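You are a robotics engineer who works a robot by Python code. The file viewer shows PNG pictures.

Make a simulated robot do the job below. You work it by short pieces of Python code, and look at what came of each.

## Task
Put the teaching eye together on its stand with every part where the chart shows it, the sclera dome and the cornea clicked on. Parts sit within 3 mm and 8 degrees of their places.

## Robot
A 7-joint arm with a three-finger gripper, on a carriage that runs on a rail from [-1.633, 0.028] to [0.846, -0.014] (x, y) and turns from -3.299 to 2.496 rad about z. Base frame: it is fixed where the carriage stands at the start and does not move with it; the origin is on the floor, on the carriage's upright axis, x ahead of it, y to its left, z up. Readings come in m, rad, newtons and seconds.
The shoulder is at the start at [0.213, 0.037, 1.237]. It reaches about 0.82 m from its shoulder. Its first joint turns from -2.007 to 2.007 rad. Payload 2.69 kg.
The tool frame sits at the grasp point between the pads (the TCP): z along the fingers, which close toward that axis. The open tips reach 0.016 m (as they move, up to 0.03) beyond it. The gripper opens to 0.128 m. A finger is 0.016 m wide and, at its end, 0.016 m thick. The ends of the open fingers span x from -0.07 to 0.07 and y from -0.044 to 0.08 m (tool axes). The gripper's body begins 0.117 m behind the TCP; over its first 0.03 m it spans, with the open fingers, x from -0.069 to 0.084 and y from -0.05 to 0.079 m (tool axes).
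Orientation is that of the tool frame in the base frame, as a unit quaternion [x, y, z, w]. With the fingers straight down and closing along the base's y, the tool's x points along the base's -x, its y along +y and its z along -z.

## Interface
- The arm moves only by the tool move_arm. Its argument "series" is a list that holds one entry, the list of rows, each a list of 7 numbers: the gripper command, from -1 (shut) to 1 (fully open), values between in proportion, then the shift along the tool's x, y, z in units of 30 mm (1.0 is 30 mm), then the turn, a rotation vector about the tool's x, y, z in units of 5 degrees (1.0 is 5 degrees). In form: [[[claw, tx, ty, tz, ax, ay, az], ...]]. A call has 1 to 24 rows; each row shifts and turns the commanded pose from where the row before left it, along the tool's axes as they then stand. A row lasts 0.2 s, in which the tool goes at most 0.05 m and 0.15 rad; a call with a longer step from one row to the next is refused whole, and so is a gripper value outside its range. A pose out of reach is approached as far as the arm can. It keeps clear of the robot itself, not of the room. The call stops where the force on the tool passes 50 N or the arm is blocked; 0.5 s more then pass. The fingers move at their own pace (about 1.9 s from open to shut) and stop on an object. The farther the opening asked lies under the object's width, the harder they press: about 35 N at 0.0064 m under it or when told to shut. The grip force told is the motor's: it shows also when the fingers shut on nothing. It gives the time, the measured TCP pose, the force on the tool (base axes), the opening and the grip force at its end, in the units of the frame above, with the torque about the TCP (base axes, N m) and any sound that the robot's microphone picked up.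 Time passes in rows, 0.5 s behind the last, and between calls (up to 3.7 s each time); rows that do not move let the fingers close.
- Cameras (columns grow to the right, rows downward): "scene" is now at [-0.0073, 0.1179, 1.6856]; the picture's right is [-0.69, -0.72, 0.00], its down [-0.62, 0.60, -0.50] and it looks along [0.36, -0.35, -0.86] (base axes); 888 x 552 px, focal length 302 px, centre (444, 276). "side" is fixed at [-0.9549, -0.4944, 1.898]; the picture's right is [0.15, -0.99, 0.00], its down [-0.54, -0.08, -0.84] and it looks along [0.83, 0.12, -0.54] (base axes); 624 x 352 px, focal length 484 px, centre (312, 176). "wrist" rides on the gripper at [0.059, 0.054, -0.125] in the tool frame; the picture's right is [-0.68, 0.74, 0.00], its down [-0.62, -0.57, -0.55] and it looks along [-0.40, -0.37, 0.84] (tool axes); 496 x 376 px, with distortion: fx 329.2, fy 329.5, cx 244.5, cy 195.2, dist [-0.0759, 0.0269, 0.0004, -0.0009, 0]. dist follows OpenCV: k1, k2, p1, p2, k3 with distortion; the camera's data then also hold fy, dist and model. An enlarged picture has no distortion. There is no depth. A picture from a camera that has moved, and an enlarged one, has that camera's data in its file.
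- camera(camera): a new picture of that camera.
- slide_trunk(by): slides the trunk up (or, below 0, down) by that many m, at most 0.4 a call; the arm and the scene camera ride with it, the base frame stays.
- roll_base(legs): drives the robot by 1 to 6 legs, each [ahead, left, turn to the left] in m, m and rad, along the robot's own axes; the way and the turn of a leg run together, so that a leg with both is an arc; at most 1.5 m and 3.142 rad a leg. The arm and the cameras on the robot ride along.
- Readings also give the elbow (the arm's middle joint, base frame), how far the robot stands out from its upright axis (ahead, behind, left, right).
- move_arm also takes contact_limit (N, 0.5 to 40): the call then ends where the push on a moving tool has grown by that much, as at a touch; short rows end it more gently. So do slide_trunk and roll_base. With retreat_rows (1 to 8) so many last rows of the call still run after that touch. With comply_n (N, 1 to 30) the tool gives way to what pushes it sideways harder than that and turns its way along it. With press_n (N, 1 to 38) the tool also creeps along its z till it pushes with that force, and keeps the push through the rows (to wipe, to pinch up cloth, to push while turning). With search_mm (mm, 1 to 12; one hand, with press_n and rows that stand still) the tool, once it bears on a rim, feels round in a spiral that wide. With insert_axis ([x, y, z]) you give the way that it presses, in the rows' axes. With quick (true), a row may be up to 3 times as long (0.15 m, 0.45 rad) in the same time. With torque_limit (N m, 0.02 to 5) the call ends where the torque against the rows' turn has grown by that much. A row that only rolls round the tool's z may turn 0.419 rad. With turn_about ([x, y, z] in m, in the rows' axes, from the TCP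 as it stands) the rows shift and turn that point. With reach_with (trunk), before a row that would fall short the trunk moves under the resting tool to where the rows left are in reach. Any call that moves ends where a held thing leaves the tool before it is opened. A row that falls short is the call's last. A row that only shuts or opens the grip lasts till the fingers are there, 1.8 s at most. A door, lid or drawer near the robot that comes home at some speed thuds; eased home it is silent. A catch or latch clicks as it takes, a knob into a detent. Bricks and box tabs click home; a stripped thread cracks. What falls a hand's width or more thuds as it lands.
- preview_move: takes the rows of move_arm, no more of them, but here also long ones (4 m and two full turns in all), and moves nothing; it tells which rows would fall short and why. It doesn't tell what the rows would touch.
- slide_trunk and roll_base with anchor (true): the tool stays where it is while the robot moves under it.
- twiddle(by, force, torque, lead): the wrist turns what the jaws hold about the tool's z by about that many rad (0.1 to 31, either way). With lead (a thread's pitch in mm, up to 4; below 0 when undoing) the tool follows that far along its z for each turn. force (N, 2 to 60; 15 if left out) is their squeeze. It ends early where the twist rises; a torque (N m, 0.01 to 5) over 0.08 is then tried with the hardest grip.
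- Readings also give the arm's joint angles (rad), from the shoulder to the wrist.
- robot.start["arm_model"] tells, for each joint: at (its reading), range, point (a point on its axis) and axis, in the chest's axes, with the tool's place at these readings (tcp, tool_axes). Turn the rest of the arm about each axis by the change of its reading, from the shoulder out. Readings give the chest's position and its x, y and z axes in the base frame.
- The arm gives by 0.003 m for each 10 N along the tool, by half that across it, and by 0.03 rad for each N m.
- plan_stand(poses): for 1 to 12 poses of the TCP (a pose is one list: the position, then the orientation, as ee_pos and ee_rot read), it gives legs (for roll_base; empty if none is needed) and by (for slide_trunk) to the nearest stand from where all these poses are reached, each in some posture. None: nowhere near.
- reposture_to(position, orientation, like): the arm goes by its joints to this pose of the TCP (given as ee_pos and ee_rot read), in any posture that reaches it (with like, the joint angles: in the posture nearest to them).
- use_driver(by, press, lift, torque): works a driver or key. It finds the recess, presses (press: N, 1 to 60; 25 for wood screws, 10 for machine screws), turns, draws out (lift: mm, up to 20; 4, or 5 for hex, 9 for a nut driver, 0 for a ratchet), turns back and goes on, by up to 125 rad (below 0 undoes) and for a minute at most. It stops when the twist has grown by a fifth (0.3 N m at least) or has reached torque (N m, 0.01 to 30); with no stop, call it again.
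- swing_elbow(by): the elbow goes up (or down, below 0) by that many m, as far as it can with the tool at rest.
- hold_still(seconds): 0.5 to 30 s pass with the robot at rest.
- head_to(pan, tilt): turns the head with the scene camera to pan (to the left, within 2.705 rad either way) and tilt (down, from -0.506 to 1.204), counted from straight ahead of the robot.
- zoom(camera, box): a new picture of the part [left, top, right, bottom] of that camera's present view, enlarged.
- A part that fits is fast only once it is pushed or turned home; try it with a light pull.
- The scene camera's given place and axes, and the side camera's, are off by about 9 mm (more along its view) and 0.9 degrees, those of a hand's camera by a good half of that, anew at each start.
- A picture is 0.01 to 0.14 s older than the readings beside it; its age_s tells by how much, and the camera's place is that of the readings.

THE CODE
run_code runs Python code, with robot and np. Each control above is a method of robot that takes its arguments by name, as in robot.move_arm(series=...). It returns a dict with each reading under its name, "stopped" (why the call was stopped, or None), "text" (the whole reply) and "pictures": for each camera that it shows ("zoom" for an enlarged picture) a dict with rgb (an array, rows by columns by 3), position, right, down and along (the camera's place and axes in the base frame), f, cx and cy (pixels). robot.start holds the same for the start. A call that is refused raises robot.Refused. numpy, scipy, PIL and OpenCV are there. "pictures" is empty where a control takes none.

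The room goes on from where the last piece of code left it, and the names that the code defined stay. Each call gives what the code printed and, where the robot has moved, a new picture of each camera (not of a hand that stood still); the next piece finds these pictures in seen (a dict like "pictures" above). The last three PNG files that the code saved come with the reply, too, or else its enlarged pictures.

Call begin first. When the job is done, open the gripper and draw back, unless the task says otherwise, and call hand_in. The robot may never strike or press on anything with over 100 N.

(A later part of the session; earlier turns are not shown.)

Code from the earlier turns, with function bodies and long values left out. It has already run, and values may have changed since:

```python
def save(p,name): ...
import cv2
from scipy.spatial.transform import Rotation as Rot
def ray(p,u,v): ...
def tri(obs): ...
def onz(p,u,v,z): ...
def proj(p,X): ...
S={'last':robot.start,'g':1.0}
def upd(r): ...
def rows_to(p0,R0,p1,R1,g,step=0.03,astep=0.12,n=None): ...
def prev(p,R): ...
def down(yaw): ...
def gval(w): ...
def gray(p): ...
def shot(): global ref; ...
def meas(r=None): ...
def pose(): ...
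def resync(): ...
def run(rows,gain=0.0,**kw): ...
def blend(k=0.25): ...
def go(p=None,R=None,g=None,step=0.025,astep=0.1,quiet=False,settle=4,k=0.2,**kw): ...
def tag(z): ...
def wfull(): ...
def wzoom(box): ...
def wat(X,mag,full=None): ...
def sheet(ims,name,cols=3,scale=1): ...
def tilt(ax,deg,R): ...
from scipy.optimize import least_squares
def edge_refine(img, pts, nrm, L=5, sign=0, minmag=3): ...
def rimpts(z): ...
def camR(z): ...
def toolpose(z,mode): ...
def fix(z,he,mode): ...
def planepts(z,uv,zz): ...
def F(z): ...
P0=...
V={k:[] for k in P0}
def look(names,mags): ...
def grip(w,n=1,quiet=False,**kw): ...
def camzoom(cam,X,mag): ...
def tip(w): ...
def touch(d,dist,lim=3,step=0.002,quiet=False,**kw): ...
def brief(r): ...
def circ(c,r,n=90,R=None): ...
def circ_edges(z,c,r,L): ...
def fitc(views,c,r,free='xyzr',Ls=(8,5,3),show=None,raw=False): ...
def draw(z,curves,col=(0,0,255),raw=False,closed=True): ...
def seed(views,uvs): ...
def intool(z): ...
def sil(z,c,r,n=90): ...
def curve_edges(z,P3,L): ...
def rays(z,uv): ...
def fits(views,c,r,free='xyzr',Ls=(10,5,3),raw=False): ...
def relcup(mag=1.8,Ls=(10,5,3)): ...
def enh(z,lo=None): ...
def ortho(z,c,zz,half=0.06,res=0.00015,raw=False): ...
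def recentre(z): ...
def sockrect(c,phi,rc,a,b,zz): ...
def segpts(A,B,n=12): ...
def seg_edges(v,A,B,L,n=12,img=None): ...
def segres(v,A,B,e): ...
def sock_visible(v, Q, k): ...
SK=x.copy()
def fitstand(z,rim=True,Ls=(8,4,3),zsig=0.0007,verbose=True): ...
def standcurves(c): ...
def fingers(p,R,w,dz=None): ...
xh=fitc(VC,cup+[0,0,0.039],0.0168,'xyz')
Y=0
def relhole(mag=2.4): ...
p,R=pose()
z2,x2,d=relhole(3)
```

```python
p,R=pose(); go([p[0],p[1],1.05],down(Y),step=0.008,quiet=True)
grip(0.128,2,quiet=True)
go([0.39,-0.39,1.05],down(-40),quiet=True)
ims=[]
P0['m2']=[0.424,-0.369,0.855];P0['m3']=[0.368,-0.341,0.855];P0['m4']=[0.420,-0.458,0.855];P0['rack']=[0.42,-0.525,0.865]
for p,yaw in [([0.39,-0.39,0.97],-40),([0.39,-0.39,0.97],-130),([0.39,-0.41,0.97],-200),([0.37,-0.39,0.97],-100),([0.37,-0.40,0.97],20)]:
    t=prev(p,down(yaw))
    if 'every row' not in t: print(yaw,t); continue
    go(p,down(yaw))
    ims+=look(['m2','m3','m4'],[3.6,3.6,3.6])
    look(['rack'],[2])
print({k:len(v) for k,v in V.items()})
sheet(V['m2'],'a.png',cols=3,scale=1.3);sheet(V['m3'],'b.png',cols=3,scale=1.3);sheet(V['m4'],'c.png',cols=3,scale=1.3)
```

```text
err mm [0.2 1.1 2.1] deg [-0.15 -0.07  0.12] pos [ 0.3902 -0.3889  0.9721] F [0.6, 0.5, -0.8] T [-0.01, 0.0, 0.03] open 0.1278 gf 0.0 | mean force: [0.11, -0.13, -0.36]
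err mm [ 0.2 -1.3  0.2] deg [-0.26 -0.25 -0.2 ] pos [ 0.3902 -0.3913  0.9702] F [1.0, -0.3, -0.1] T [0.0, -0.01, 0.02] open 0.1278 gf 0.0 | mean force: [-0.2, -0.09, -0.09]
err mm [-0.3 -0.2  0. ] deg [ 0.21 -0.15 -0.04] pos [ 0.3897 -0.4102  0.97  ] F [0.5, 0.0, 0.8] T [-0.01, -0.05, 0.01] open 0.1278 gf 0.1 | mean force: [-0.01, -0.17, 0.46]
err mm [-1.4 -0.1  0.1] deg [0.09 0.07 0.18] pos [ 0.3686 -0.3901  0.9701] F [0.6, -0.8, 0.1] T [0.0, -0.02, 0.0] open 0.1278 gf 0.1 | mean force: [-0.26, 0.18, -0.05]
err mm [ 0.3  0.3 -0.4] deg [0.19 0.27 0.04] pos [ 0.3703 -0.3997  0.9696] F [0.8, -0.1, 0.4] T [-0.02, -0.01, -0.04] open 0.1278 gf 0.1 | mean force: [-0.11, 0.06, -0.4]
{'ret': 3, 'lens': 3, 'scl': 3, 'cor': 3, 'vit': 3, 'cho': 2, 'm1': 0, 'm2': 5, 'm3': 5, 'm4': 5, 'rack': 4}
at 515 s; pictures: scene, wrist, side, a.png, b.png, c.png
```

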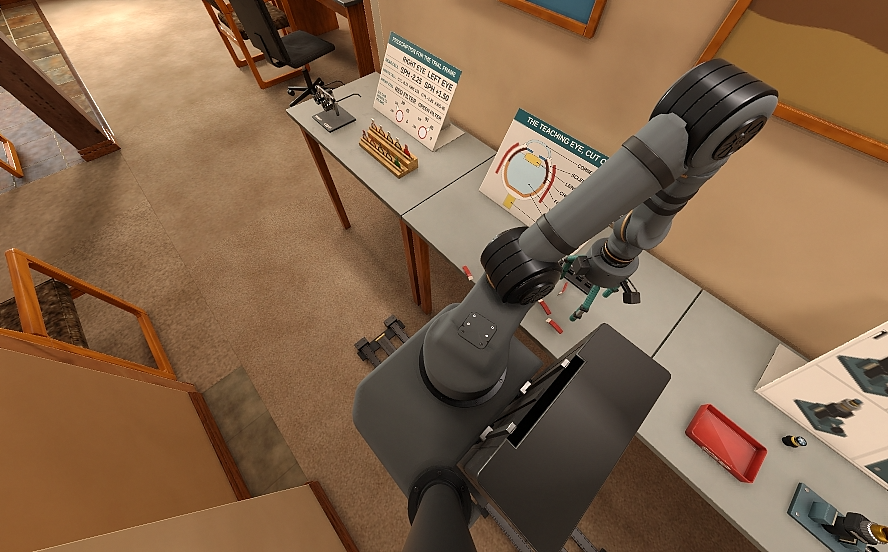

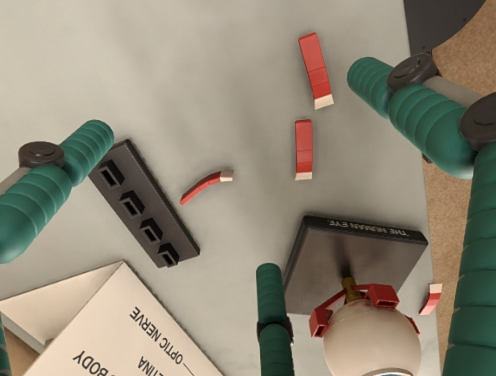

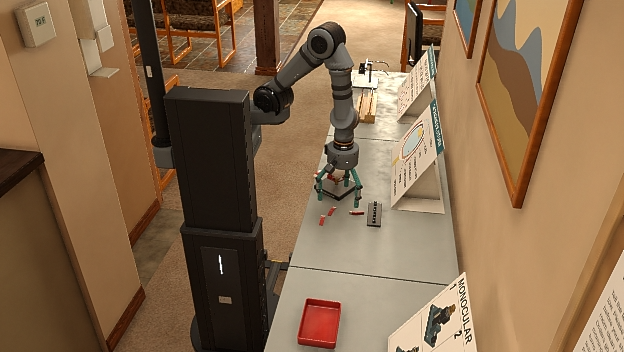

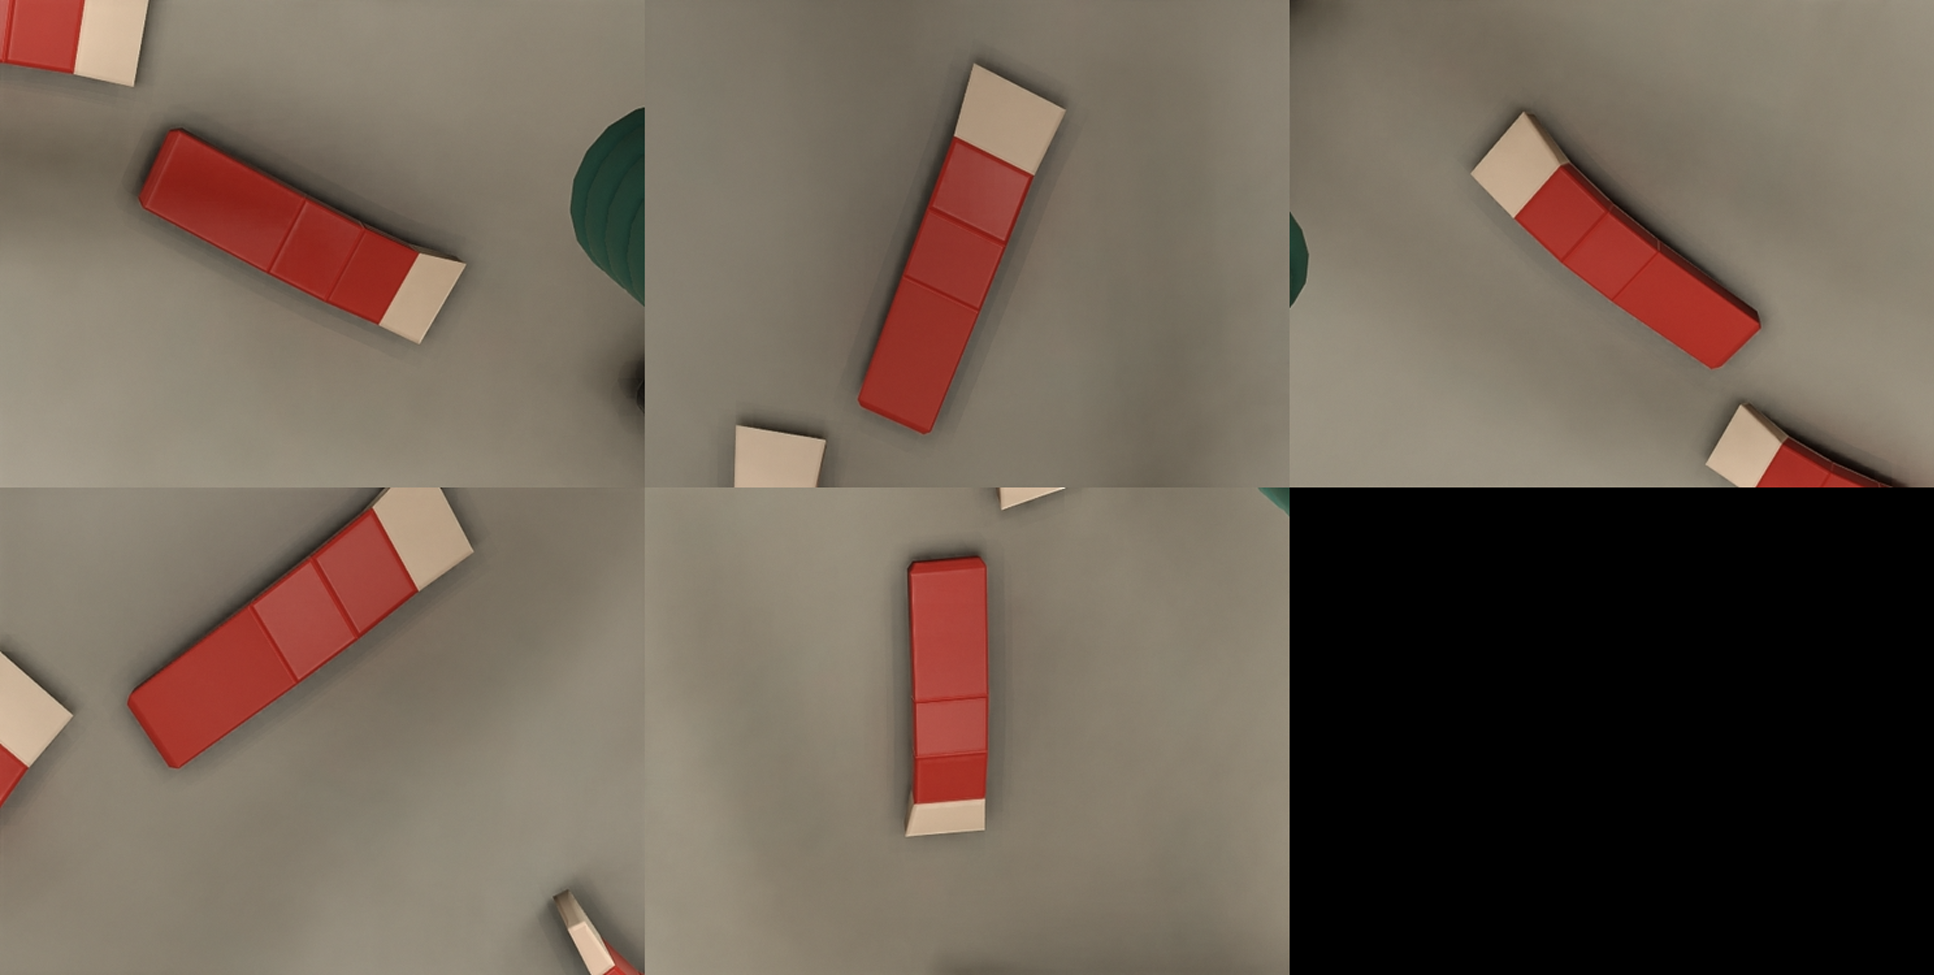

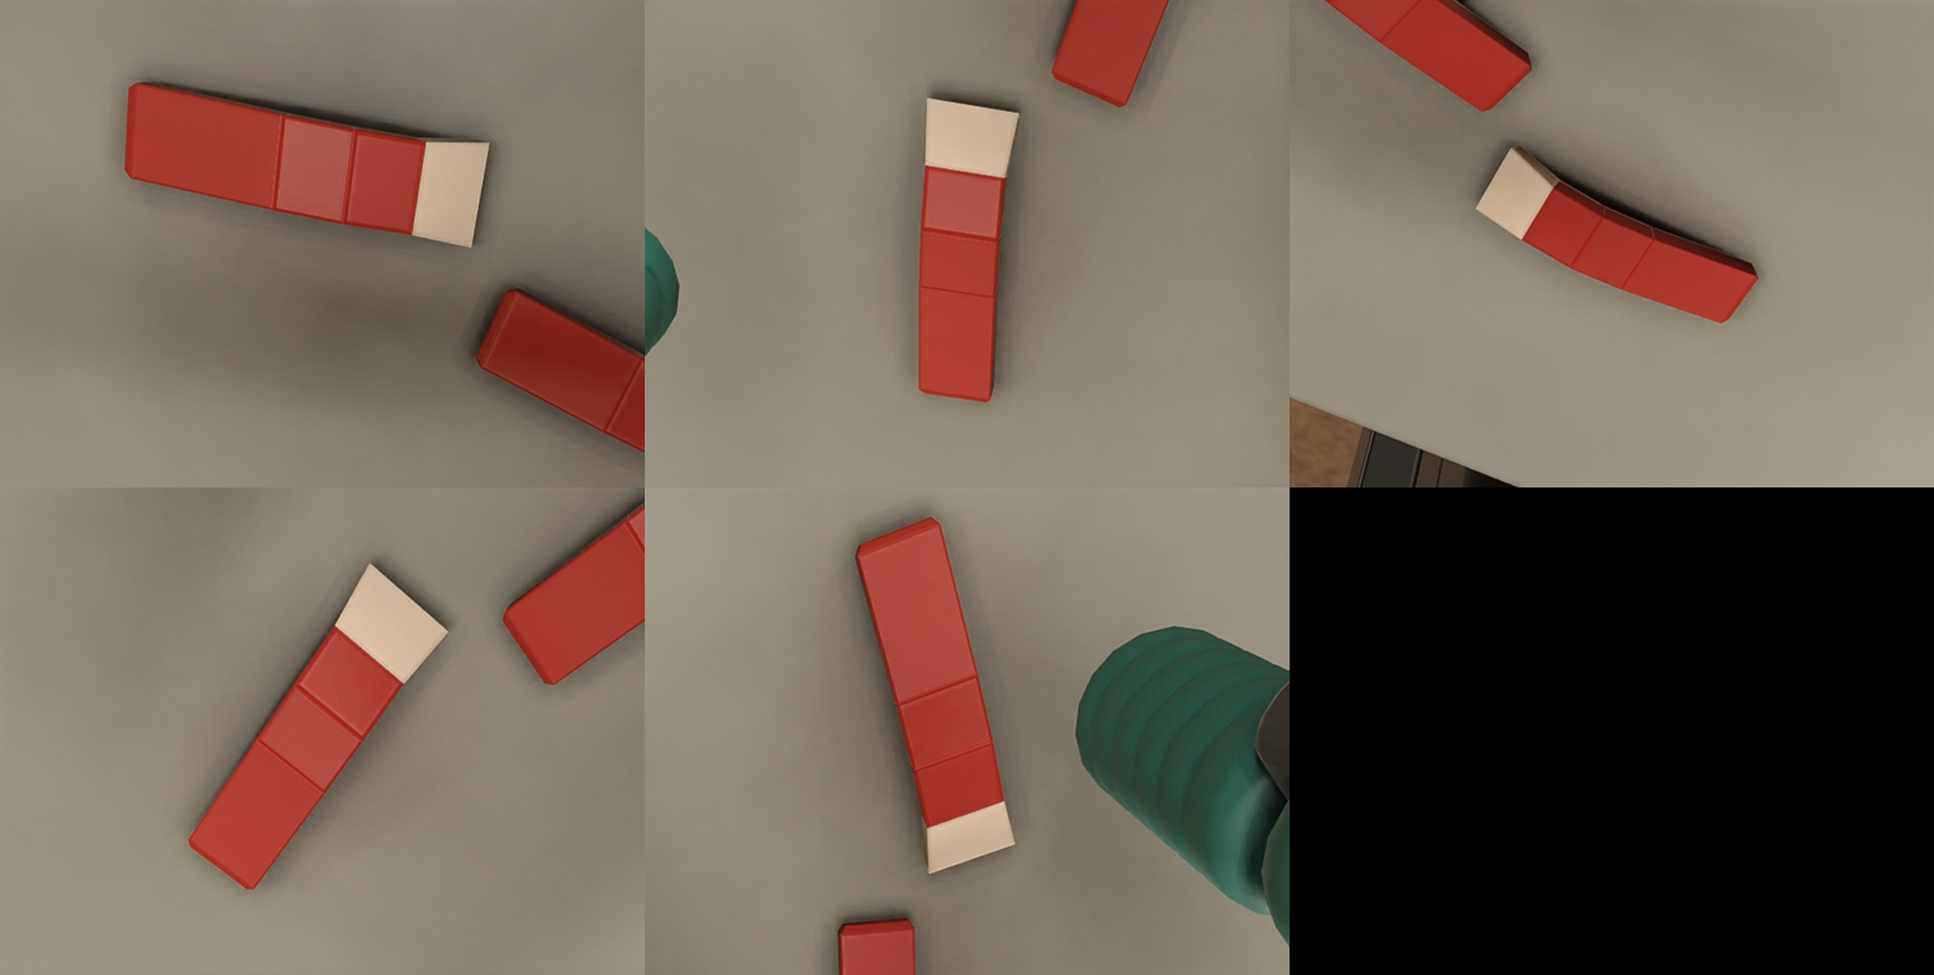

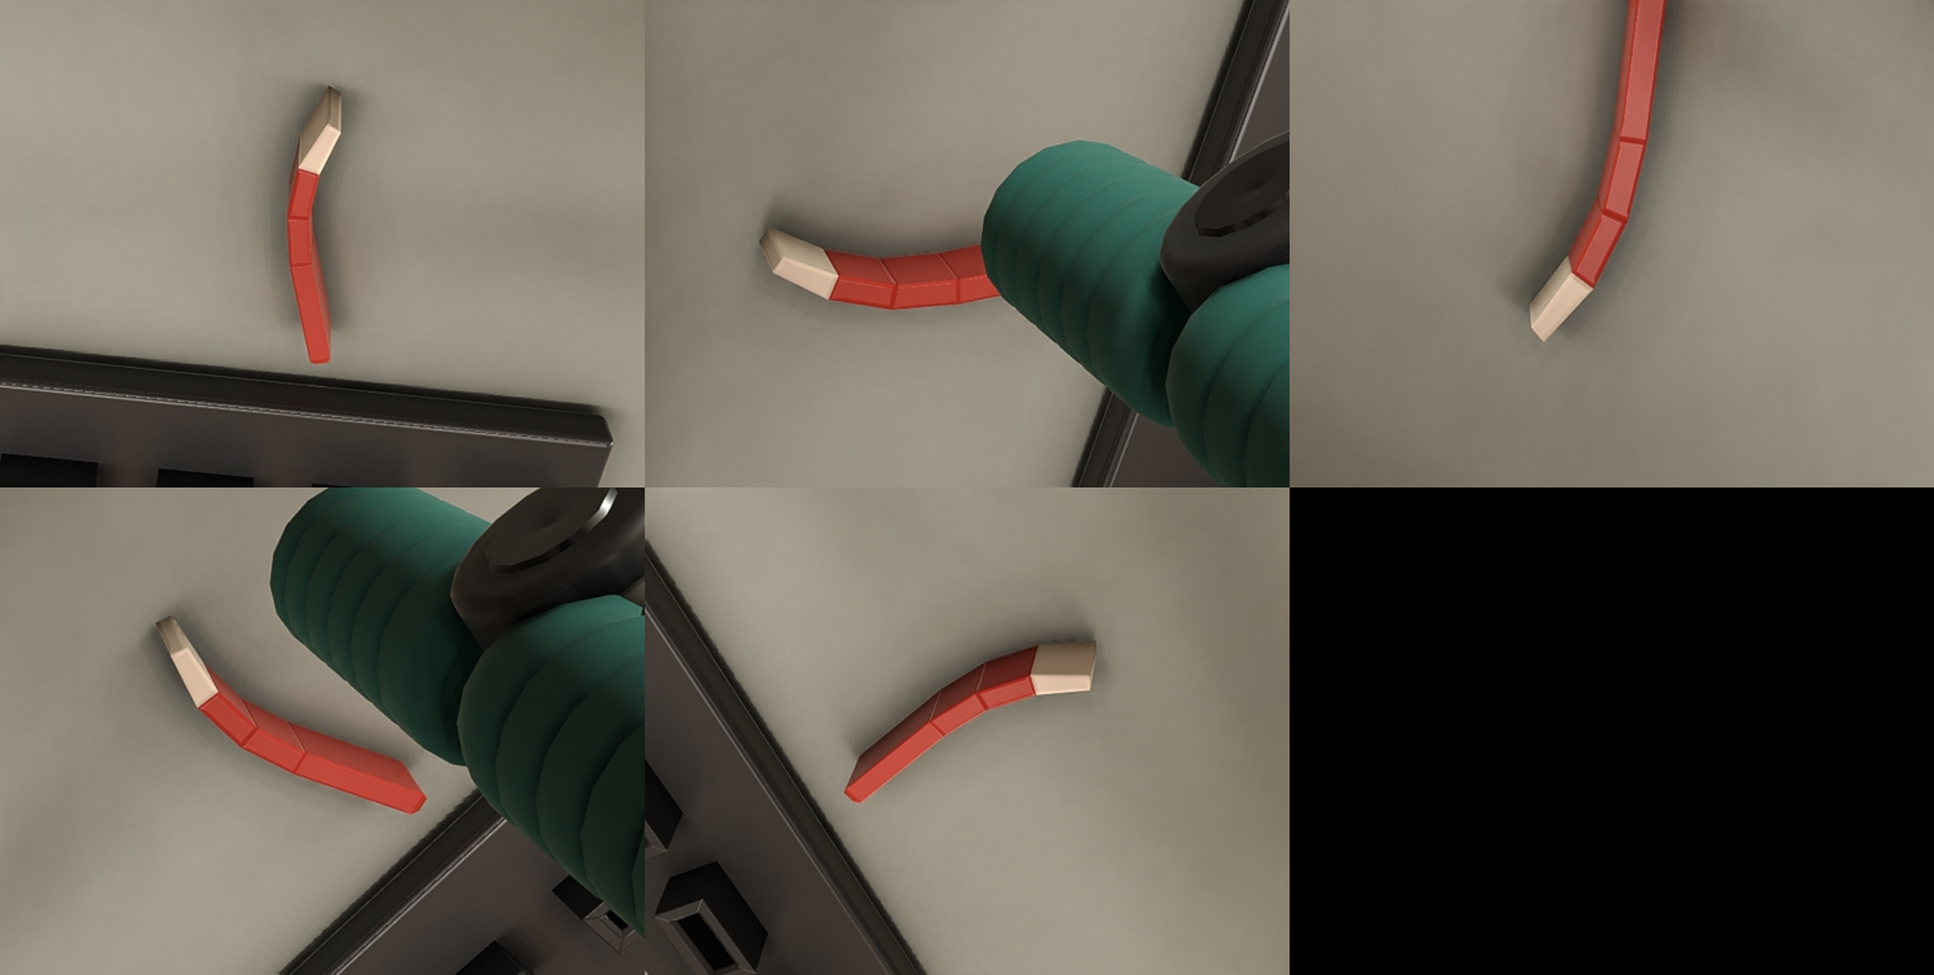

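```python
SH0=dict(r=np.array([41.8,41.8,40.55,36.95,31.05]),z=np.array([-24.0,0,9.3,18.55,26.75]),h=np.array([2,2,2,2,1.5]),w=np.array([6,6,6,6,7.]))
def mverts(sh):
    C=np.stack([sh['r'],sh['z']],1); T=np.diff(C,axis=0); T/=np.linalg.norm(T,axis=1)[:,None]
    N=np.stack([T[:,1],-T[:,0]],1); Ns=[N[0]]+[(N[i]+N[i+1])/np.linalg.norm(N[i]+N[i+1]) for i in range(3)]+[N[3]]
    Vv=[]
    for i in range(5):
        for a,b in [(1,-1),(1,1),(-1,1),(-1,-1)]:
            q=C[i]+a*sh['h'][i]*Ns[i]; Vv.append([q[0],b*sh['w'][i],q[1]])
    return np.array(Vv)/1000
FACES=[[4*i+k,4*i+(k+1)%4,4*i+4+(k+1)%4,4*i+4+k] for i in range(4) for k in range(4)]+[[3,2,1,0],[16,17,18,19]]
EDG={}
for fi,fc in enumerate(FACES):
    for k in range(4): EDG.setdefault(tuple(sorted((fc[k],fc[(k+1)%4]))),[]).append(fi)
def medges(W,campos):
    fr=[np.cross(W[f[2]]-W[f[0]],W[f[3]]-W[f[1]])@(campos-W[f].mean(0))>0 for f in FACES]
    out=[]
    for (a,b),(f1,f2) in EDG.items():
        st=(a//4,b//4)
        if fr[f1]!=fr[f2]: out.append((a,b,'w' if max(st)==4 else 'r'))
        elif fr[f1] and st==(3,3): out.append((a,b,'r'))
        elif fr[f1] and st==(4,4): pass
        elif fr[f1]: out.append((a,b,'c'))
    return out
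def feats(z):
    im=z['rgb'].astype(np.float32)
    ch=(im[...,0]-im[...,1])/(im[...,0]+im[...,1]+20)*300
    green=cv2.dilate(((im[...,1]>im[...,0]+6)).astype(np.uint8),np.ones((7,7)))>0
    return ch,green
def mdraw(z,T,sh,raw=False,col=(0,255,255),im=None):
    v=z if raw else F(z); W=T[0].apply(mverts(sh))+T[1]; im=z['rgb'].copy() if im is None else im
    for a,b,t in medges(W,v['position']):
        q=np.round(proj(v,W[[a,b]])*16).astype(int); cv2.line(im,tuple(map(int,q[0])),tuple(map(int,q[1])),col,1,cv2.LINE_AA,4)
    return im
def mcollect(v,W,L,ft,excl=None):
    ch,green=ft; E=[]
    for a,b,t in medges(W,v['position']):
        if t=='c': continue
        q=proj(v,W[[a,b]]); ln=np.linalg.norm(q[1]-q[0])
        if ln<6: continue
        n=int(np.clip(ln/5,3,20))
        e=seg_edges(v,W[a],W[b],L,n,img=ch if t=='r' else None)
        if len(e):
            i=np.round(e).astype(int); ok=~green[i[:,1],i[:,0]]
            if excl is not None: ok&=~excl(e)
            e=e[ok]
        if len(e): E.append((a,b,e))
    return E
MC=np.array([0.039,0,0.002])
def perturb(T,d): 
    Rn=Rot.from_rotvec(d[3:6])*T[0]; c=T[0].apply(MC)+T[1]+d[:3]; return (Rn,c-Rn.apply(MC))
def mfit(views,T,sh,Ls=(10,6,3),raw=False,prior=None,verbose=True):
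    vs=[v if raw else F(v) for v in views]; fts=[feats(v) for v in vs]; V0=mverts(sh)
    T00=T
    for L in Ls:
        W=T[0].apply(V0)+T[1]; E=[mcollect(v,W,L,ft) for v,ft in zip(vs,fts)]
        sc=[np.linalg.norm(v['position']-W.mean(0))/v['f']*1000 for v in vs]
        def res(d):
            Tn=perturb(T,d); W=Tn[0].apply(V0)+Tn[1]
            out=[segres(v,W[a],W[b],e)*s for v,Ev,s in zip(vs,E,sc) for a,b,e in Ev]
            if prior is not None: out.append(prior(Tn))
            return np.concatenate(out+[d[:3]*5,d[3:]*0.2])
        s_=least_squares(res,np.zeros(6),loss='cauchy',f_scale=0.3,x_scale=[.001]*3+[.03]*3); T=perturb(T,s_.x)
    if verbose: print('muscle centre',T[0].apply(MC)+T[1],'er',T[0].apply([1,0,0]).round(3),'ez',T[0].apply([0,0,1]).round(3),'n',len(s_.fun),'med',np.median(np.abs(s_.fun)).round(2))
    return T
def minit(bot,top,mode,sh=SH0):
    # bot/top: table points under the two ends; mode 'arch' or side (+1/-1: e_t up/down)
    d=np.r_[np.array(top[:2])-bot[:2],0]; d/=np.linalg.norm(d)
    Vv=mverts(sh); A=Vv[2:4].mean(0); B=Vv[18:20].mean(0); ch=(B-A)/np.linalg.norm(B-A); nl=np.array([ch[2],0,-ch[0]])
    R=Rot.align_vectors([d,[0,0,1]],[ch,nl if mode=='arch' else [0,mode,0]])[0]
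    p=np.r_[(np.array(top[:2])+bot[:2])/2,0]-R.apply((A+B)/2); p[2]+=0.849-(R.apply(Vv)+p)[:,2].min()
    return (R,p)
def px(k,i,u,v): return (V[k][i],)+((u-645*(i%3))/1.3,(v-487.5*(i//3))/1.3)
def tri2(k,l): return tri([(F(px(k,*a)[0]),*px(k,*a)[1:]) for a in l])
b2=tri2('m2',[(0,156,168),(1,894,419),(2,1738,348),(3,150,737)]);t2=tri2('m2',[(0,443,304),(1,1020,87),(2,1498,143),(4,945,832)])
b3=tri2('m3',[(0,127,130),(1,955,397),(2,1741,300),(3,219,867)]);t3=tri2('m3',[(0,480,195),(1,973,106),(2,1495,177),(3,409,597)])
b4=tri2('m4',[(0,320,360),(3,420,806),(4,852,797)]);t4=tri2('m4',[(0,333,128),(3,182,653),(4,1091,684)])
print(b2,t2,b3,t3,b4,t4,sep='\n')
M={}
M['m2']=mfit(V['m2'],minit(b2[0],t2[0],'arch'),SH0)
M['m3']=mfit(V['m3'],minit(b3[0],t3[0],'arch'),SH0)
Ti=[minit(b4[0],t4[0],s) for s in (1,-1)]
Ti=min(Ti,key=lambda T:(T[0].apply([1,0,0]))[0])
M['m4']=mfit(V['m4'],Ti,SH0)
sheet([mdraw(V[k][i],M[k],SH0) for k in ['m2','m3','m4'] for i in (0,2,3,4)],'a.png',cols=4)
```

```text
(array([ 0.3974, -0.3602,  0.854 ]), [0.0001, 0.0004, 0.0001, 0.0002])
(array([ 0.4482, -0.3762,  0.8521]), [0.0002, 0.0003, 0.0002, 0.0002])
(array([ 0.3392, -0.3389,  0.8538]), [0.0002, 0.0004, 0.0001, 0.0005])
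(array([ 0.3925, -0.3415,  0.8521]), [0.0002, 0.0004, 0.0001, 0.0004])
(array([ 0.4235, -0.4812,  0.8625]), [0.0001, 0.0, 0.0001])
(array([ 0.4174, -0.4297,  0.8647]), [0.0002, 0.0003, 0.0003])
muscle centre [ 0.4229 -0.368   0.855 ] er [-0.183  0.009  0.983] ez [ 0.935 -0.309  0.176] n 490 med 0.21
muscle centre [ 0.3661 -0.3404  0.8551] er [-0.188 -0.01   0.982] ez [ 0.981 -0.045  0.187] n 486 med 0.18
muscle centre [ 0.4176 -0.4556  0.8566] er [-0.948 -0.318  0.029] ez [-0.317  0.948  0.03 ] n 335 med 0.14
at 515 s; pictures: a.png
```

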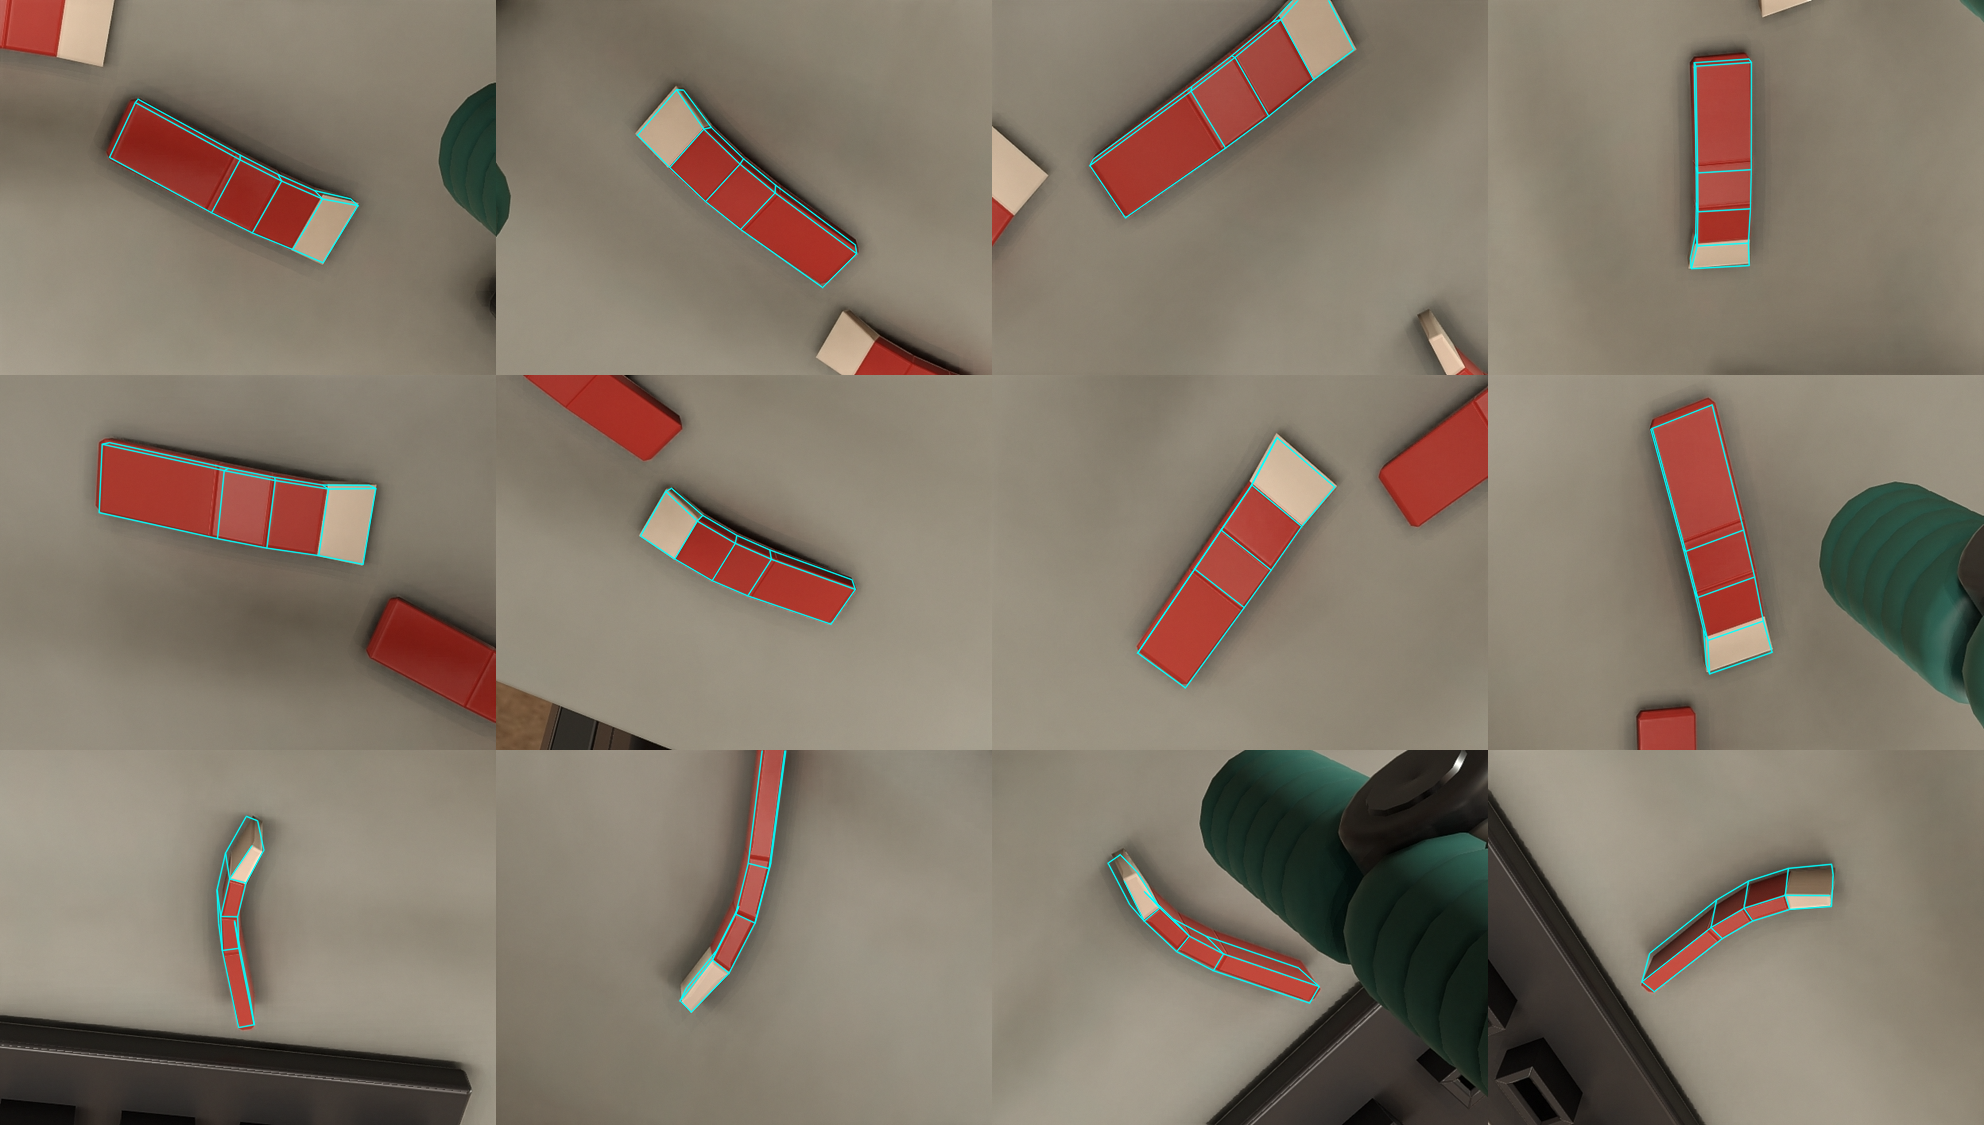

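```python
def mkshape(y): return dict(r=np.array([41.8,41.8,y[0],y[1],y[2]]),z=np.array([-24.4,-0.5,y[3],y[4],y[5]]),h=np.array([y[6]]*4+[y[7]]),w=np.array([y[8]]*4+[y[9]]))
y=np.array([40.55,36.95,31.05,9.5,18.9,27.0,2,1.5,6,7.]); y0=y.copy()
keys=['m2','m3','m4']; VS=[(k,F(v),feats(v)) for k in keys for v in V[k]]; offs=np.zeros((len(VS),2))
for L in (6,4,3):
    V0=mverts(mkshape(y)); E=[]
    def vv(v,o): u=dict(v); u['cx']=v['cx']+o[0]; u['cy']=v['cy']+o[1]; return u
    for (k,v,ft),o in zip(VS,offs): E.append(mcollect(vv(v,o),M[k][0].apply(V0)+M[k][1],L,ft))
    def res(x):
        V0=mverts(mkshape(x[:10])); out=[]
        Ts={k:perturb(M[k],x[10+6*i:16+6*i]*[1e-3,1e-3,1e-3,.03,.03,.03]) for i,k in enumerate(keys)}
        for j,((k,v,ft),Ev) in enumerate(zip(VS,E)):
            W=Ts[k][0].apply(V0)+Ts[k][1]; u=vv(v,x[28+2*j:30+2*j])
            out+=[segres(u,W[a],W[b],e) for a,b,e in Ev]
        return np.concatenate(out+[x[28:]*0.25,(x[:10]-y0)*0.5])
    s_=least_squares(res,np.r_[y,np.zeros(18),offs.ravel()],loss='soft_l1',f_scale=0.7,max_nfev=15)
    y=s_.x[:10]; offs=s_.x[28:].reshape(-1,2)
    for i,k in enumerate(keys): M[k]=perturb(M[k],s_.x[10+6*i:16+6*i]*[1e-3,1e-3,1e-3,.03,.03,.03])
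    print(y.round(2),np.median(np.abs(s_.fun)))
SH=mkshape(y)
for k in keys: print(k,M[k][0].apply(MC)+M[k][1],M[k][0].apply([1,0,0]),M[k][0].apply([0,0,1]),(M[k][0].apply(mverts(SH))+M[k][1])[:,2].min())
sheet([mdraw(vv(VS[j][1],offs[j]),M[VS[j][0]],SH,raw=True) for j in [0,2,3,4,5,7,8,9,10,12,13,14]],'a.png',cols=4)
```

```text
[40.17 36.56 30.46  9.63 18.83 27.34  1.8   1.15  6.39  7.19] 0.31640603497422964
[40.31 36.63 30.58  9.54 18.98 27.59  1.73  0.98  6.42  7.28] 0.2666638082687015
[40.34 36.62 30.51  9.39 18.96 27.55  1.73  1.01  6.42  7.32] 0.25453267004612157
m2 [ 0.4223 -0.3685  0.8542] [-0.2001  0.0692  0.9773] [ 0.9322 -0.2937  0.2116] 0.8496490680476493
m3 [ 0.3651 -0.3403  0.854 ] [-0.2113  0.0109  0.9774] [ 0.9762 -0.0476  0.2116] 0.8494101152103379
m4 [ 0.4192 -0.4568  0.8527] [-0.9462 -0.3221 -0.0312] [-0.3227  0.9464  0.0146] 0.8457540742117873
at 515 s; pictures: a.png
```

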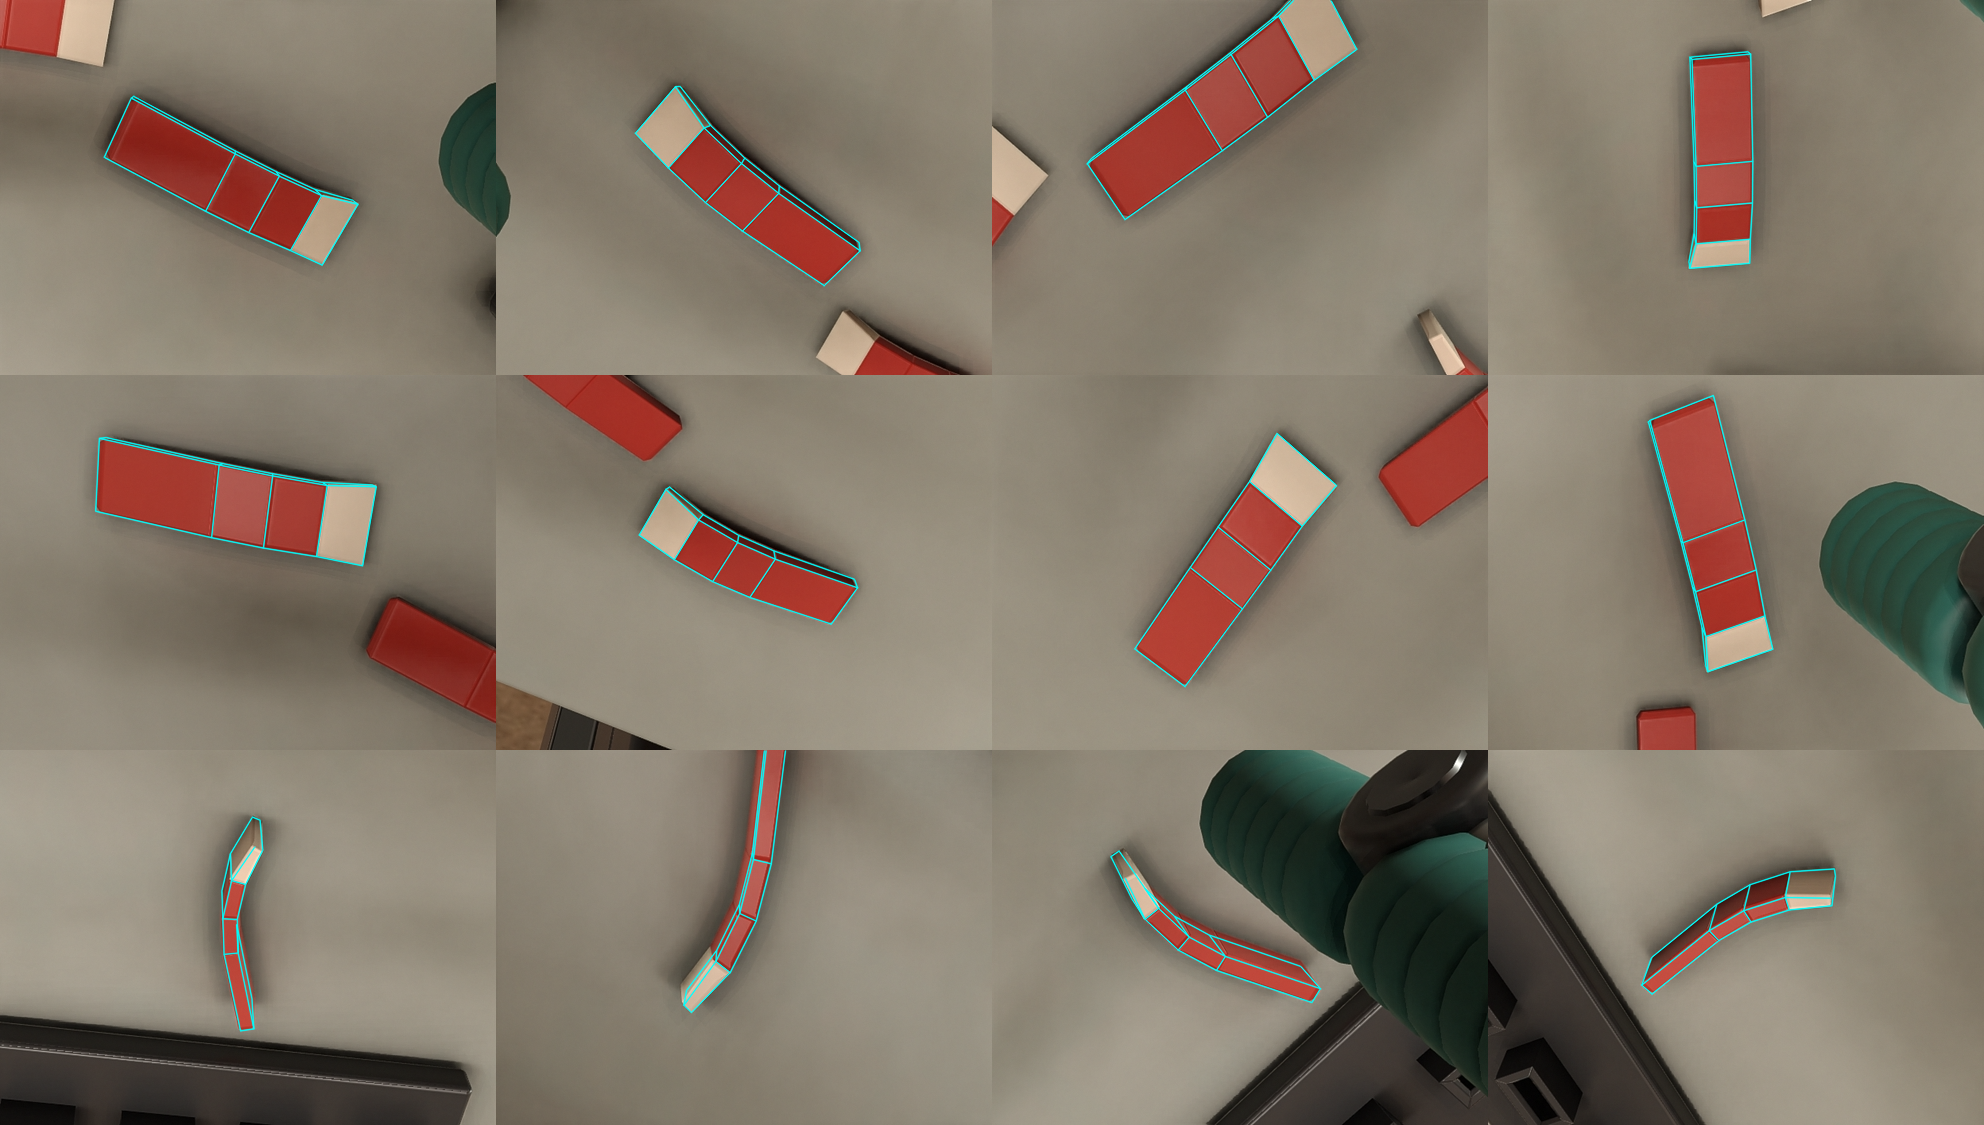

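```python
EYE=np.array([0.5690,-0.3679,0.9453])
def seat(k,up=0):
    return (Rot.from_euler('z',SK[0]+k*np.pi/2),EYE+[0,0,up])
def pinch_pose(T,theta,P=(0.0394,0.0125),s=0.0025,third=330,wgap=0.012):
    # tool pose that pinches the muscle T across its width at local point P, hand rising at theta
    th=np.radians(theta); u=np.array([np.cos(th),0,np.sin(th)]); f=np.array([np.sin(th),0,-np.cos(th)])
    t3=np.array([np.cos(np.radians(third)),np.sin(np.radians(third)),0])
    Rl=Rot.align_vectors([-u,f],[[0,0,1],t3])[0]
    Rf=(wgap+0.016)/np.sqrt(3); w=2*(Rf-0.008)
    tipc=np.array([P[0],0,P[1]])-s*u
    pl=tipc+f*Rf/2+u*tip(w)
    return T[0].apply(pl)+T[1],T[0]*Rl
def PQ(p,R): return [float(a) for a in p]+[float(a) for a in R.as_quat()]
for third in (330,90):
  for th in (45,55):
    for k in range(4):
        ps=[PQ(*pinch_pose(seat(k,up),th,third=third)) for up in (0,0.05)]
        print(third,th,k,robot.plan_stand(poses=ps)['text'].replace('\n',' '))
print(S['last']['text'])
```

```text
330 45 0 legs: [] by: 0.0
330 45 1 legs: [[0.0488, -0.0016, 0.0]] by: 0.0
330 45 2 legs: [] by: 0.0
330 45 3 legs: [[0.0889, -0.0025, 0.0]] by: 0.0
330 55 0 legs: [] by: 0.0
330 55 1 legs: [[0.0662, -0.002, 0.0]] by: 0.0
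330 55 2 legs: [] by: 0.0
330 55 3 legs: [[0.0226, -0.001, 0.0]] by: 0.0
90 45 0 legs: [] by: 0.0
90 45 1 legs: [[0.0488, -0.0016, 0.0]] by: 0.0
90 45 2 legs: [] by: 0.0
90 45 3 legs: [[0.0889, -0.0025, 0.0]] by: 0.0
90 55 0 legs: [] by: 0.0
90 55 1 legs: [[0.0662, -0.002, 0.0]] by: 0.0
90 55 2 legs: [] by: 0.0
90 55 3 legs: [[0.0226, -0.001, 0.0]] by: 0.0
time_s: 514.7
ee_pos: [0.3703, -0.3997, 0.9696]
ee_rot: [-0.174, 0.985, 0.002, -0.002]
ft_force: [0.8, -0.1, 0.4]
mean force: [-0.11, 0.06, -0.4]
wrist_torque: [-0.02, -0.01, -0.04]
opening: 0.1278
gripper_force: 0.1
joint angles: [1.388, 0.565, 0.595, 2.4, -0.073, 0.168, -2.307]
elbow: [0.3961, -0.3374, 1.4761]
joints allow a turn about the tool's z of: [5.585, -0.873]
trunk travel left (down, up): [-0.875, 0.115]
robot x, y, heading: [0.3755, -0.009, 0.01]
stands out: [0.683, 2.222, 0.231, 0.466]
chest position: [0.375, -0.0061, 1.2575]
chest axes: [[1.0, 0.0062, 0.0], [-0.0062, 1.0, 0.0], [0.0, 0.0, 1.0]]
head pan, tilt: [-0.766, 1.045]
at 515 s; pictures: scene, wrist, side
```

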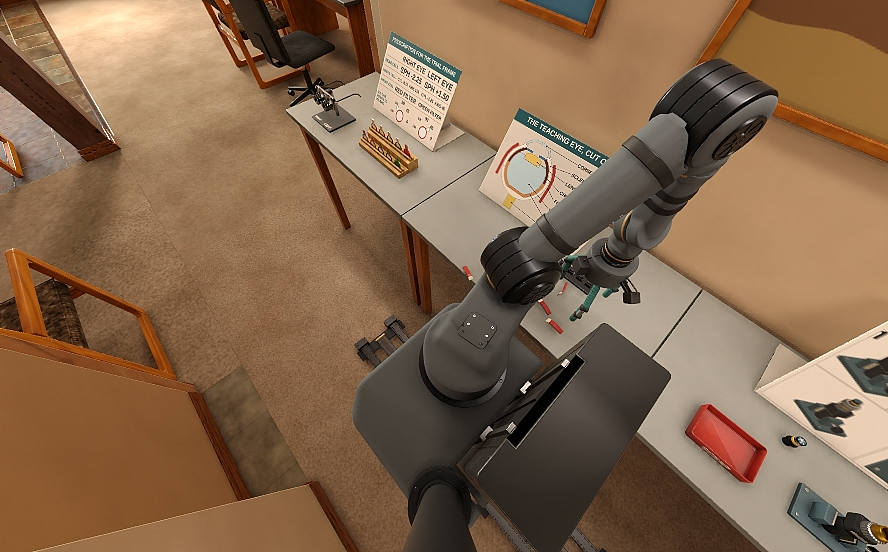

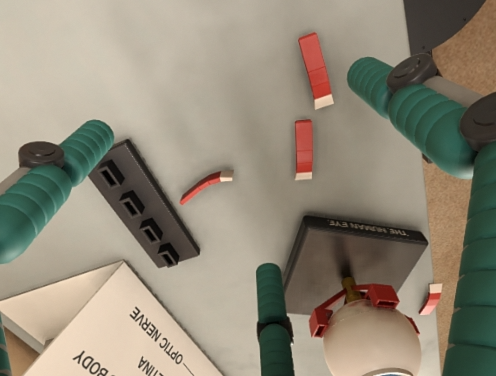

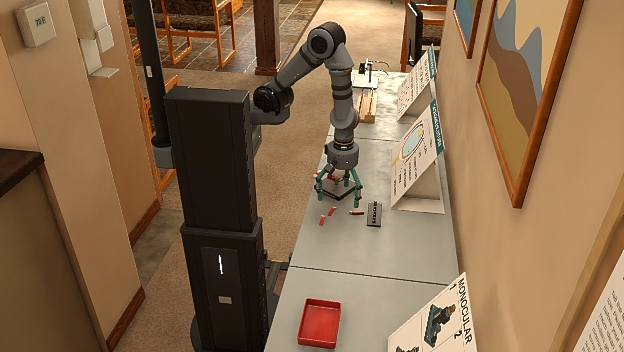

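```python
SH['w']=np.array([6.3,6.3,6.3,6.3,7.2]); SH['h']=np.array([1.85,1.85,1.85,1.85,1.1])
go([0.37,-0.39,1.07],down(-60),quiet=True)
grip(0.036,2,quiet=True)
r=upd(robot.roll_base(legs=[[0.09,-0.0025,0]])); r=upd(robot.hold_still(seconds=1)); resync(); print(r['text'])
def prevseq(seq):
    p0,R0=pose(); rows=[]
    for p,R,n in seq:
        rows+=rows_to(p0,R0,np.array(p),R,S['g'],n=n); p0,R0=np.array(p),R
    return robot.preview_move(series=[rows])['text']
def arch(c,psi):
    d=np.array([np.cos(np.radians(psi)),np.sin(np.radians(psi))])
    return minit(np.array(c)-d*0.026,np.array(c)+d*0.026,'arch',SH)
Ts=arch([0.78,-0.41],0); pp,Rp=pinch_pose(Ts,52)
print('pick',prevseq([([0.55,-0.40,1.08],down(-30),2),([0.78,-0.41,1.05],down(-30),2),(pp+[0,0,0.06],Rp,3),(pp,Rp,1)]))
for k,yaw in [(0,-153),(1,-63),(2,27),(3,-243),(3,117)]:
    pi_,Ri=pinch_pose(seat(k),52); mid=pi_+[0,0,0.12]
    print(k,yaw,prevseq([([0.6,-0.40,1.1],down((yaw-60)/2),3),(mid,down(yaw),3),(mid,Ri,4),(pi_,Ri,3)]))
```

```text
time_s: 523.1
ee_pos: [0.4606, -0.3933, 1.0699]
ee_rot: [0.5, 0.866, 0.002, 0.001]
ft_force: [0.0, -0.3, -0.5]
mean force: [-0.11, 0.21, 0.07]
wrist_torque: [-0.03, 0.03, 0.02]
opening: 0.0359
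gripper_force: 0.1
joint angles: [1.237, 0.799, 0.265, 2.299, -0.175, 0.672, -1.155]
elbow: [0.53, -0.2554, 1.5256]
trunk travel left (down, up): [-0.875, 0.115]
robot x, y, heading: [0.4649, -0.0088, 0.01]
stands out: [0.594, 2.311, 0.231, 0.454]
chest position: [0.4648, -0.0076, 1.257]
chest axes: [[1.0, 0.0063, 0.0], [-0.0063, 1.0, 0.0], [0.0, 0.0, 1.0]]
head pan, tilt: [-0.766, 1.045]
pick every row is in reach
0 -153 would fall short: row 13 (row 13: joint 2, 7 at its end (1 is at the shoulder); short by 0.031 m and 0.017 rad; another posture of the arm reaches the last pose; with reach_with the robot looks for a place from which the rows are in reach)
1 -63 every row is in reach
2 27 every row is in reach
3 -243 every row is in reach
3 117 would fall short: row 6, 7, 8, 9, 10, 11, 12, 13 (row 6: the arm would meet the robot's body; short by 0.005 m and 0.279 rad; another posture of the arm reaches the last pose; with reach_with the robot looks for a place from which the rows are in reach)
at 523 s; pictures: scene, wrist, side
```

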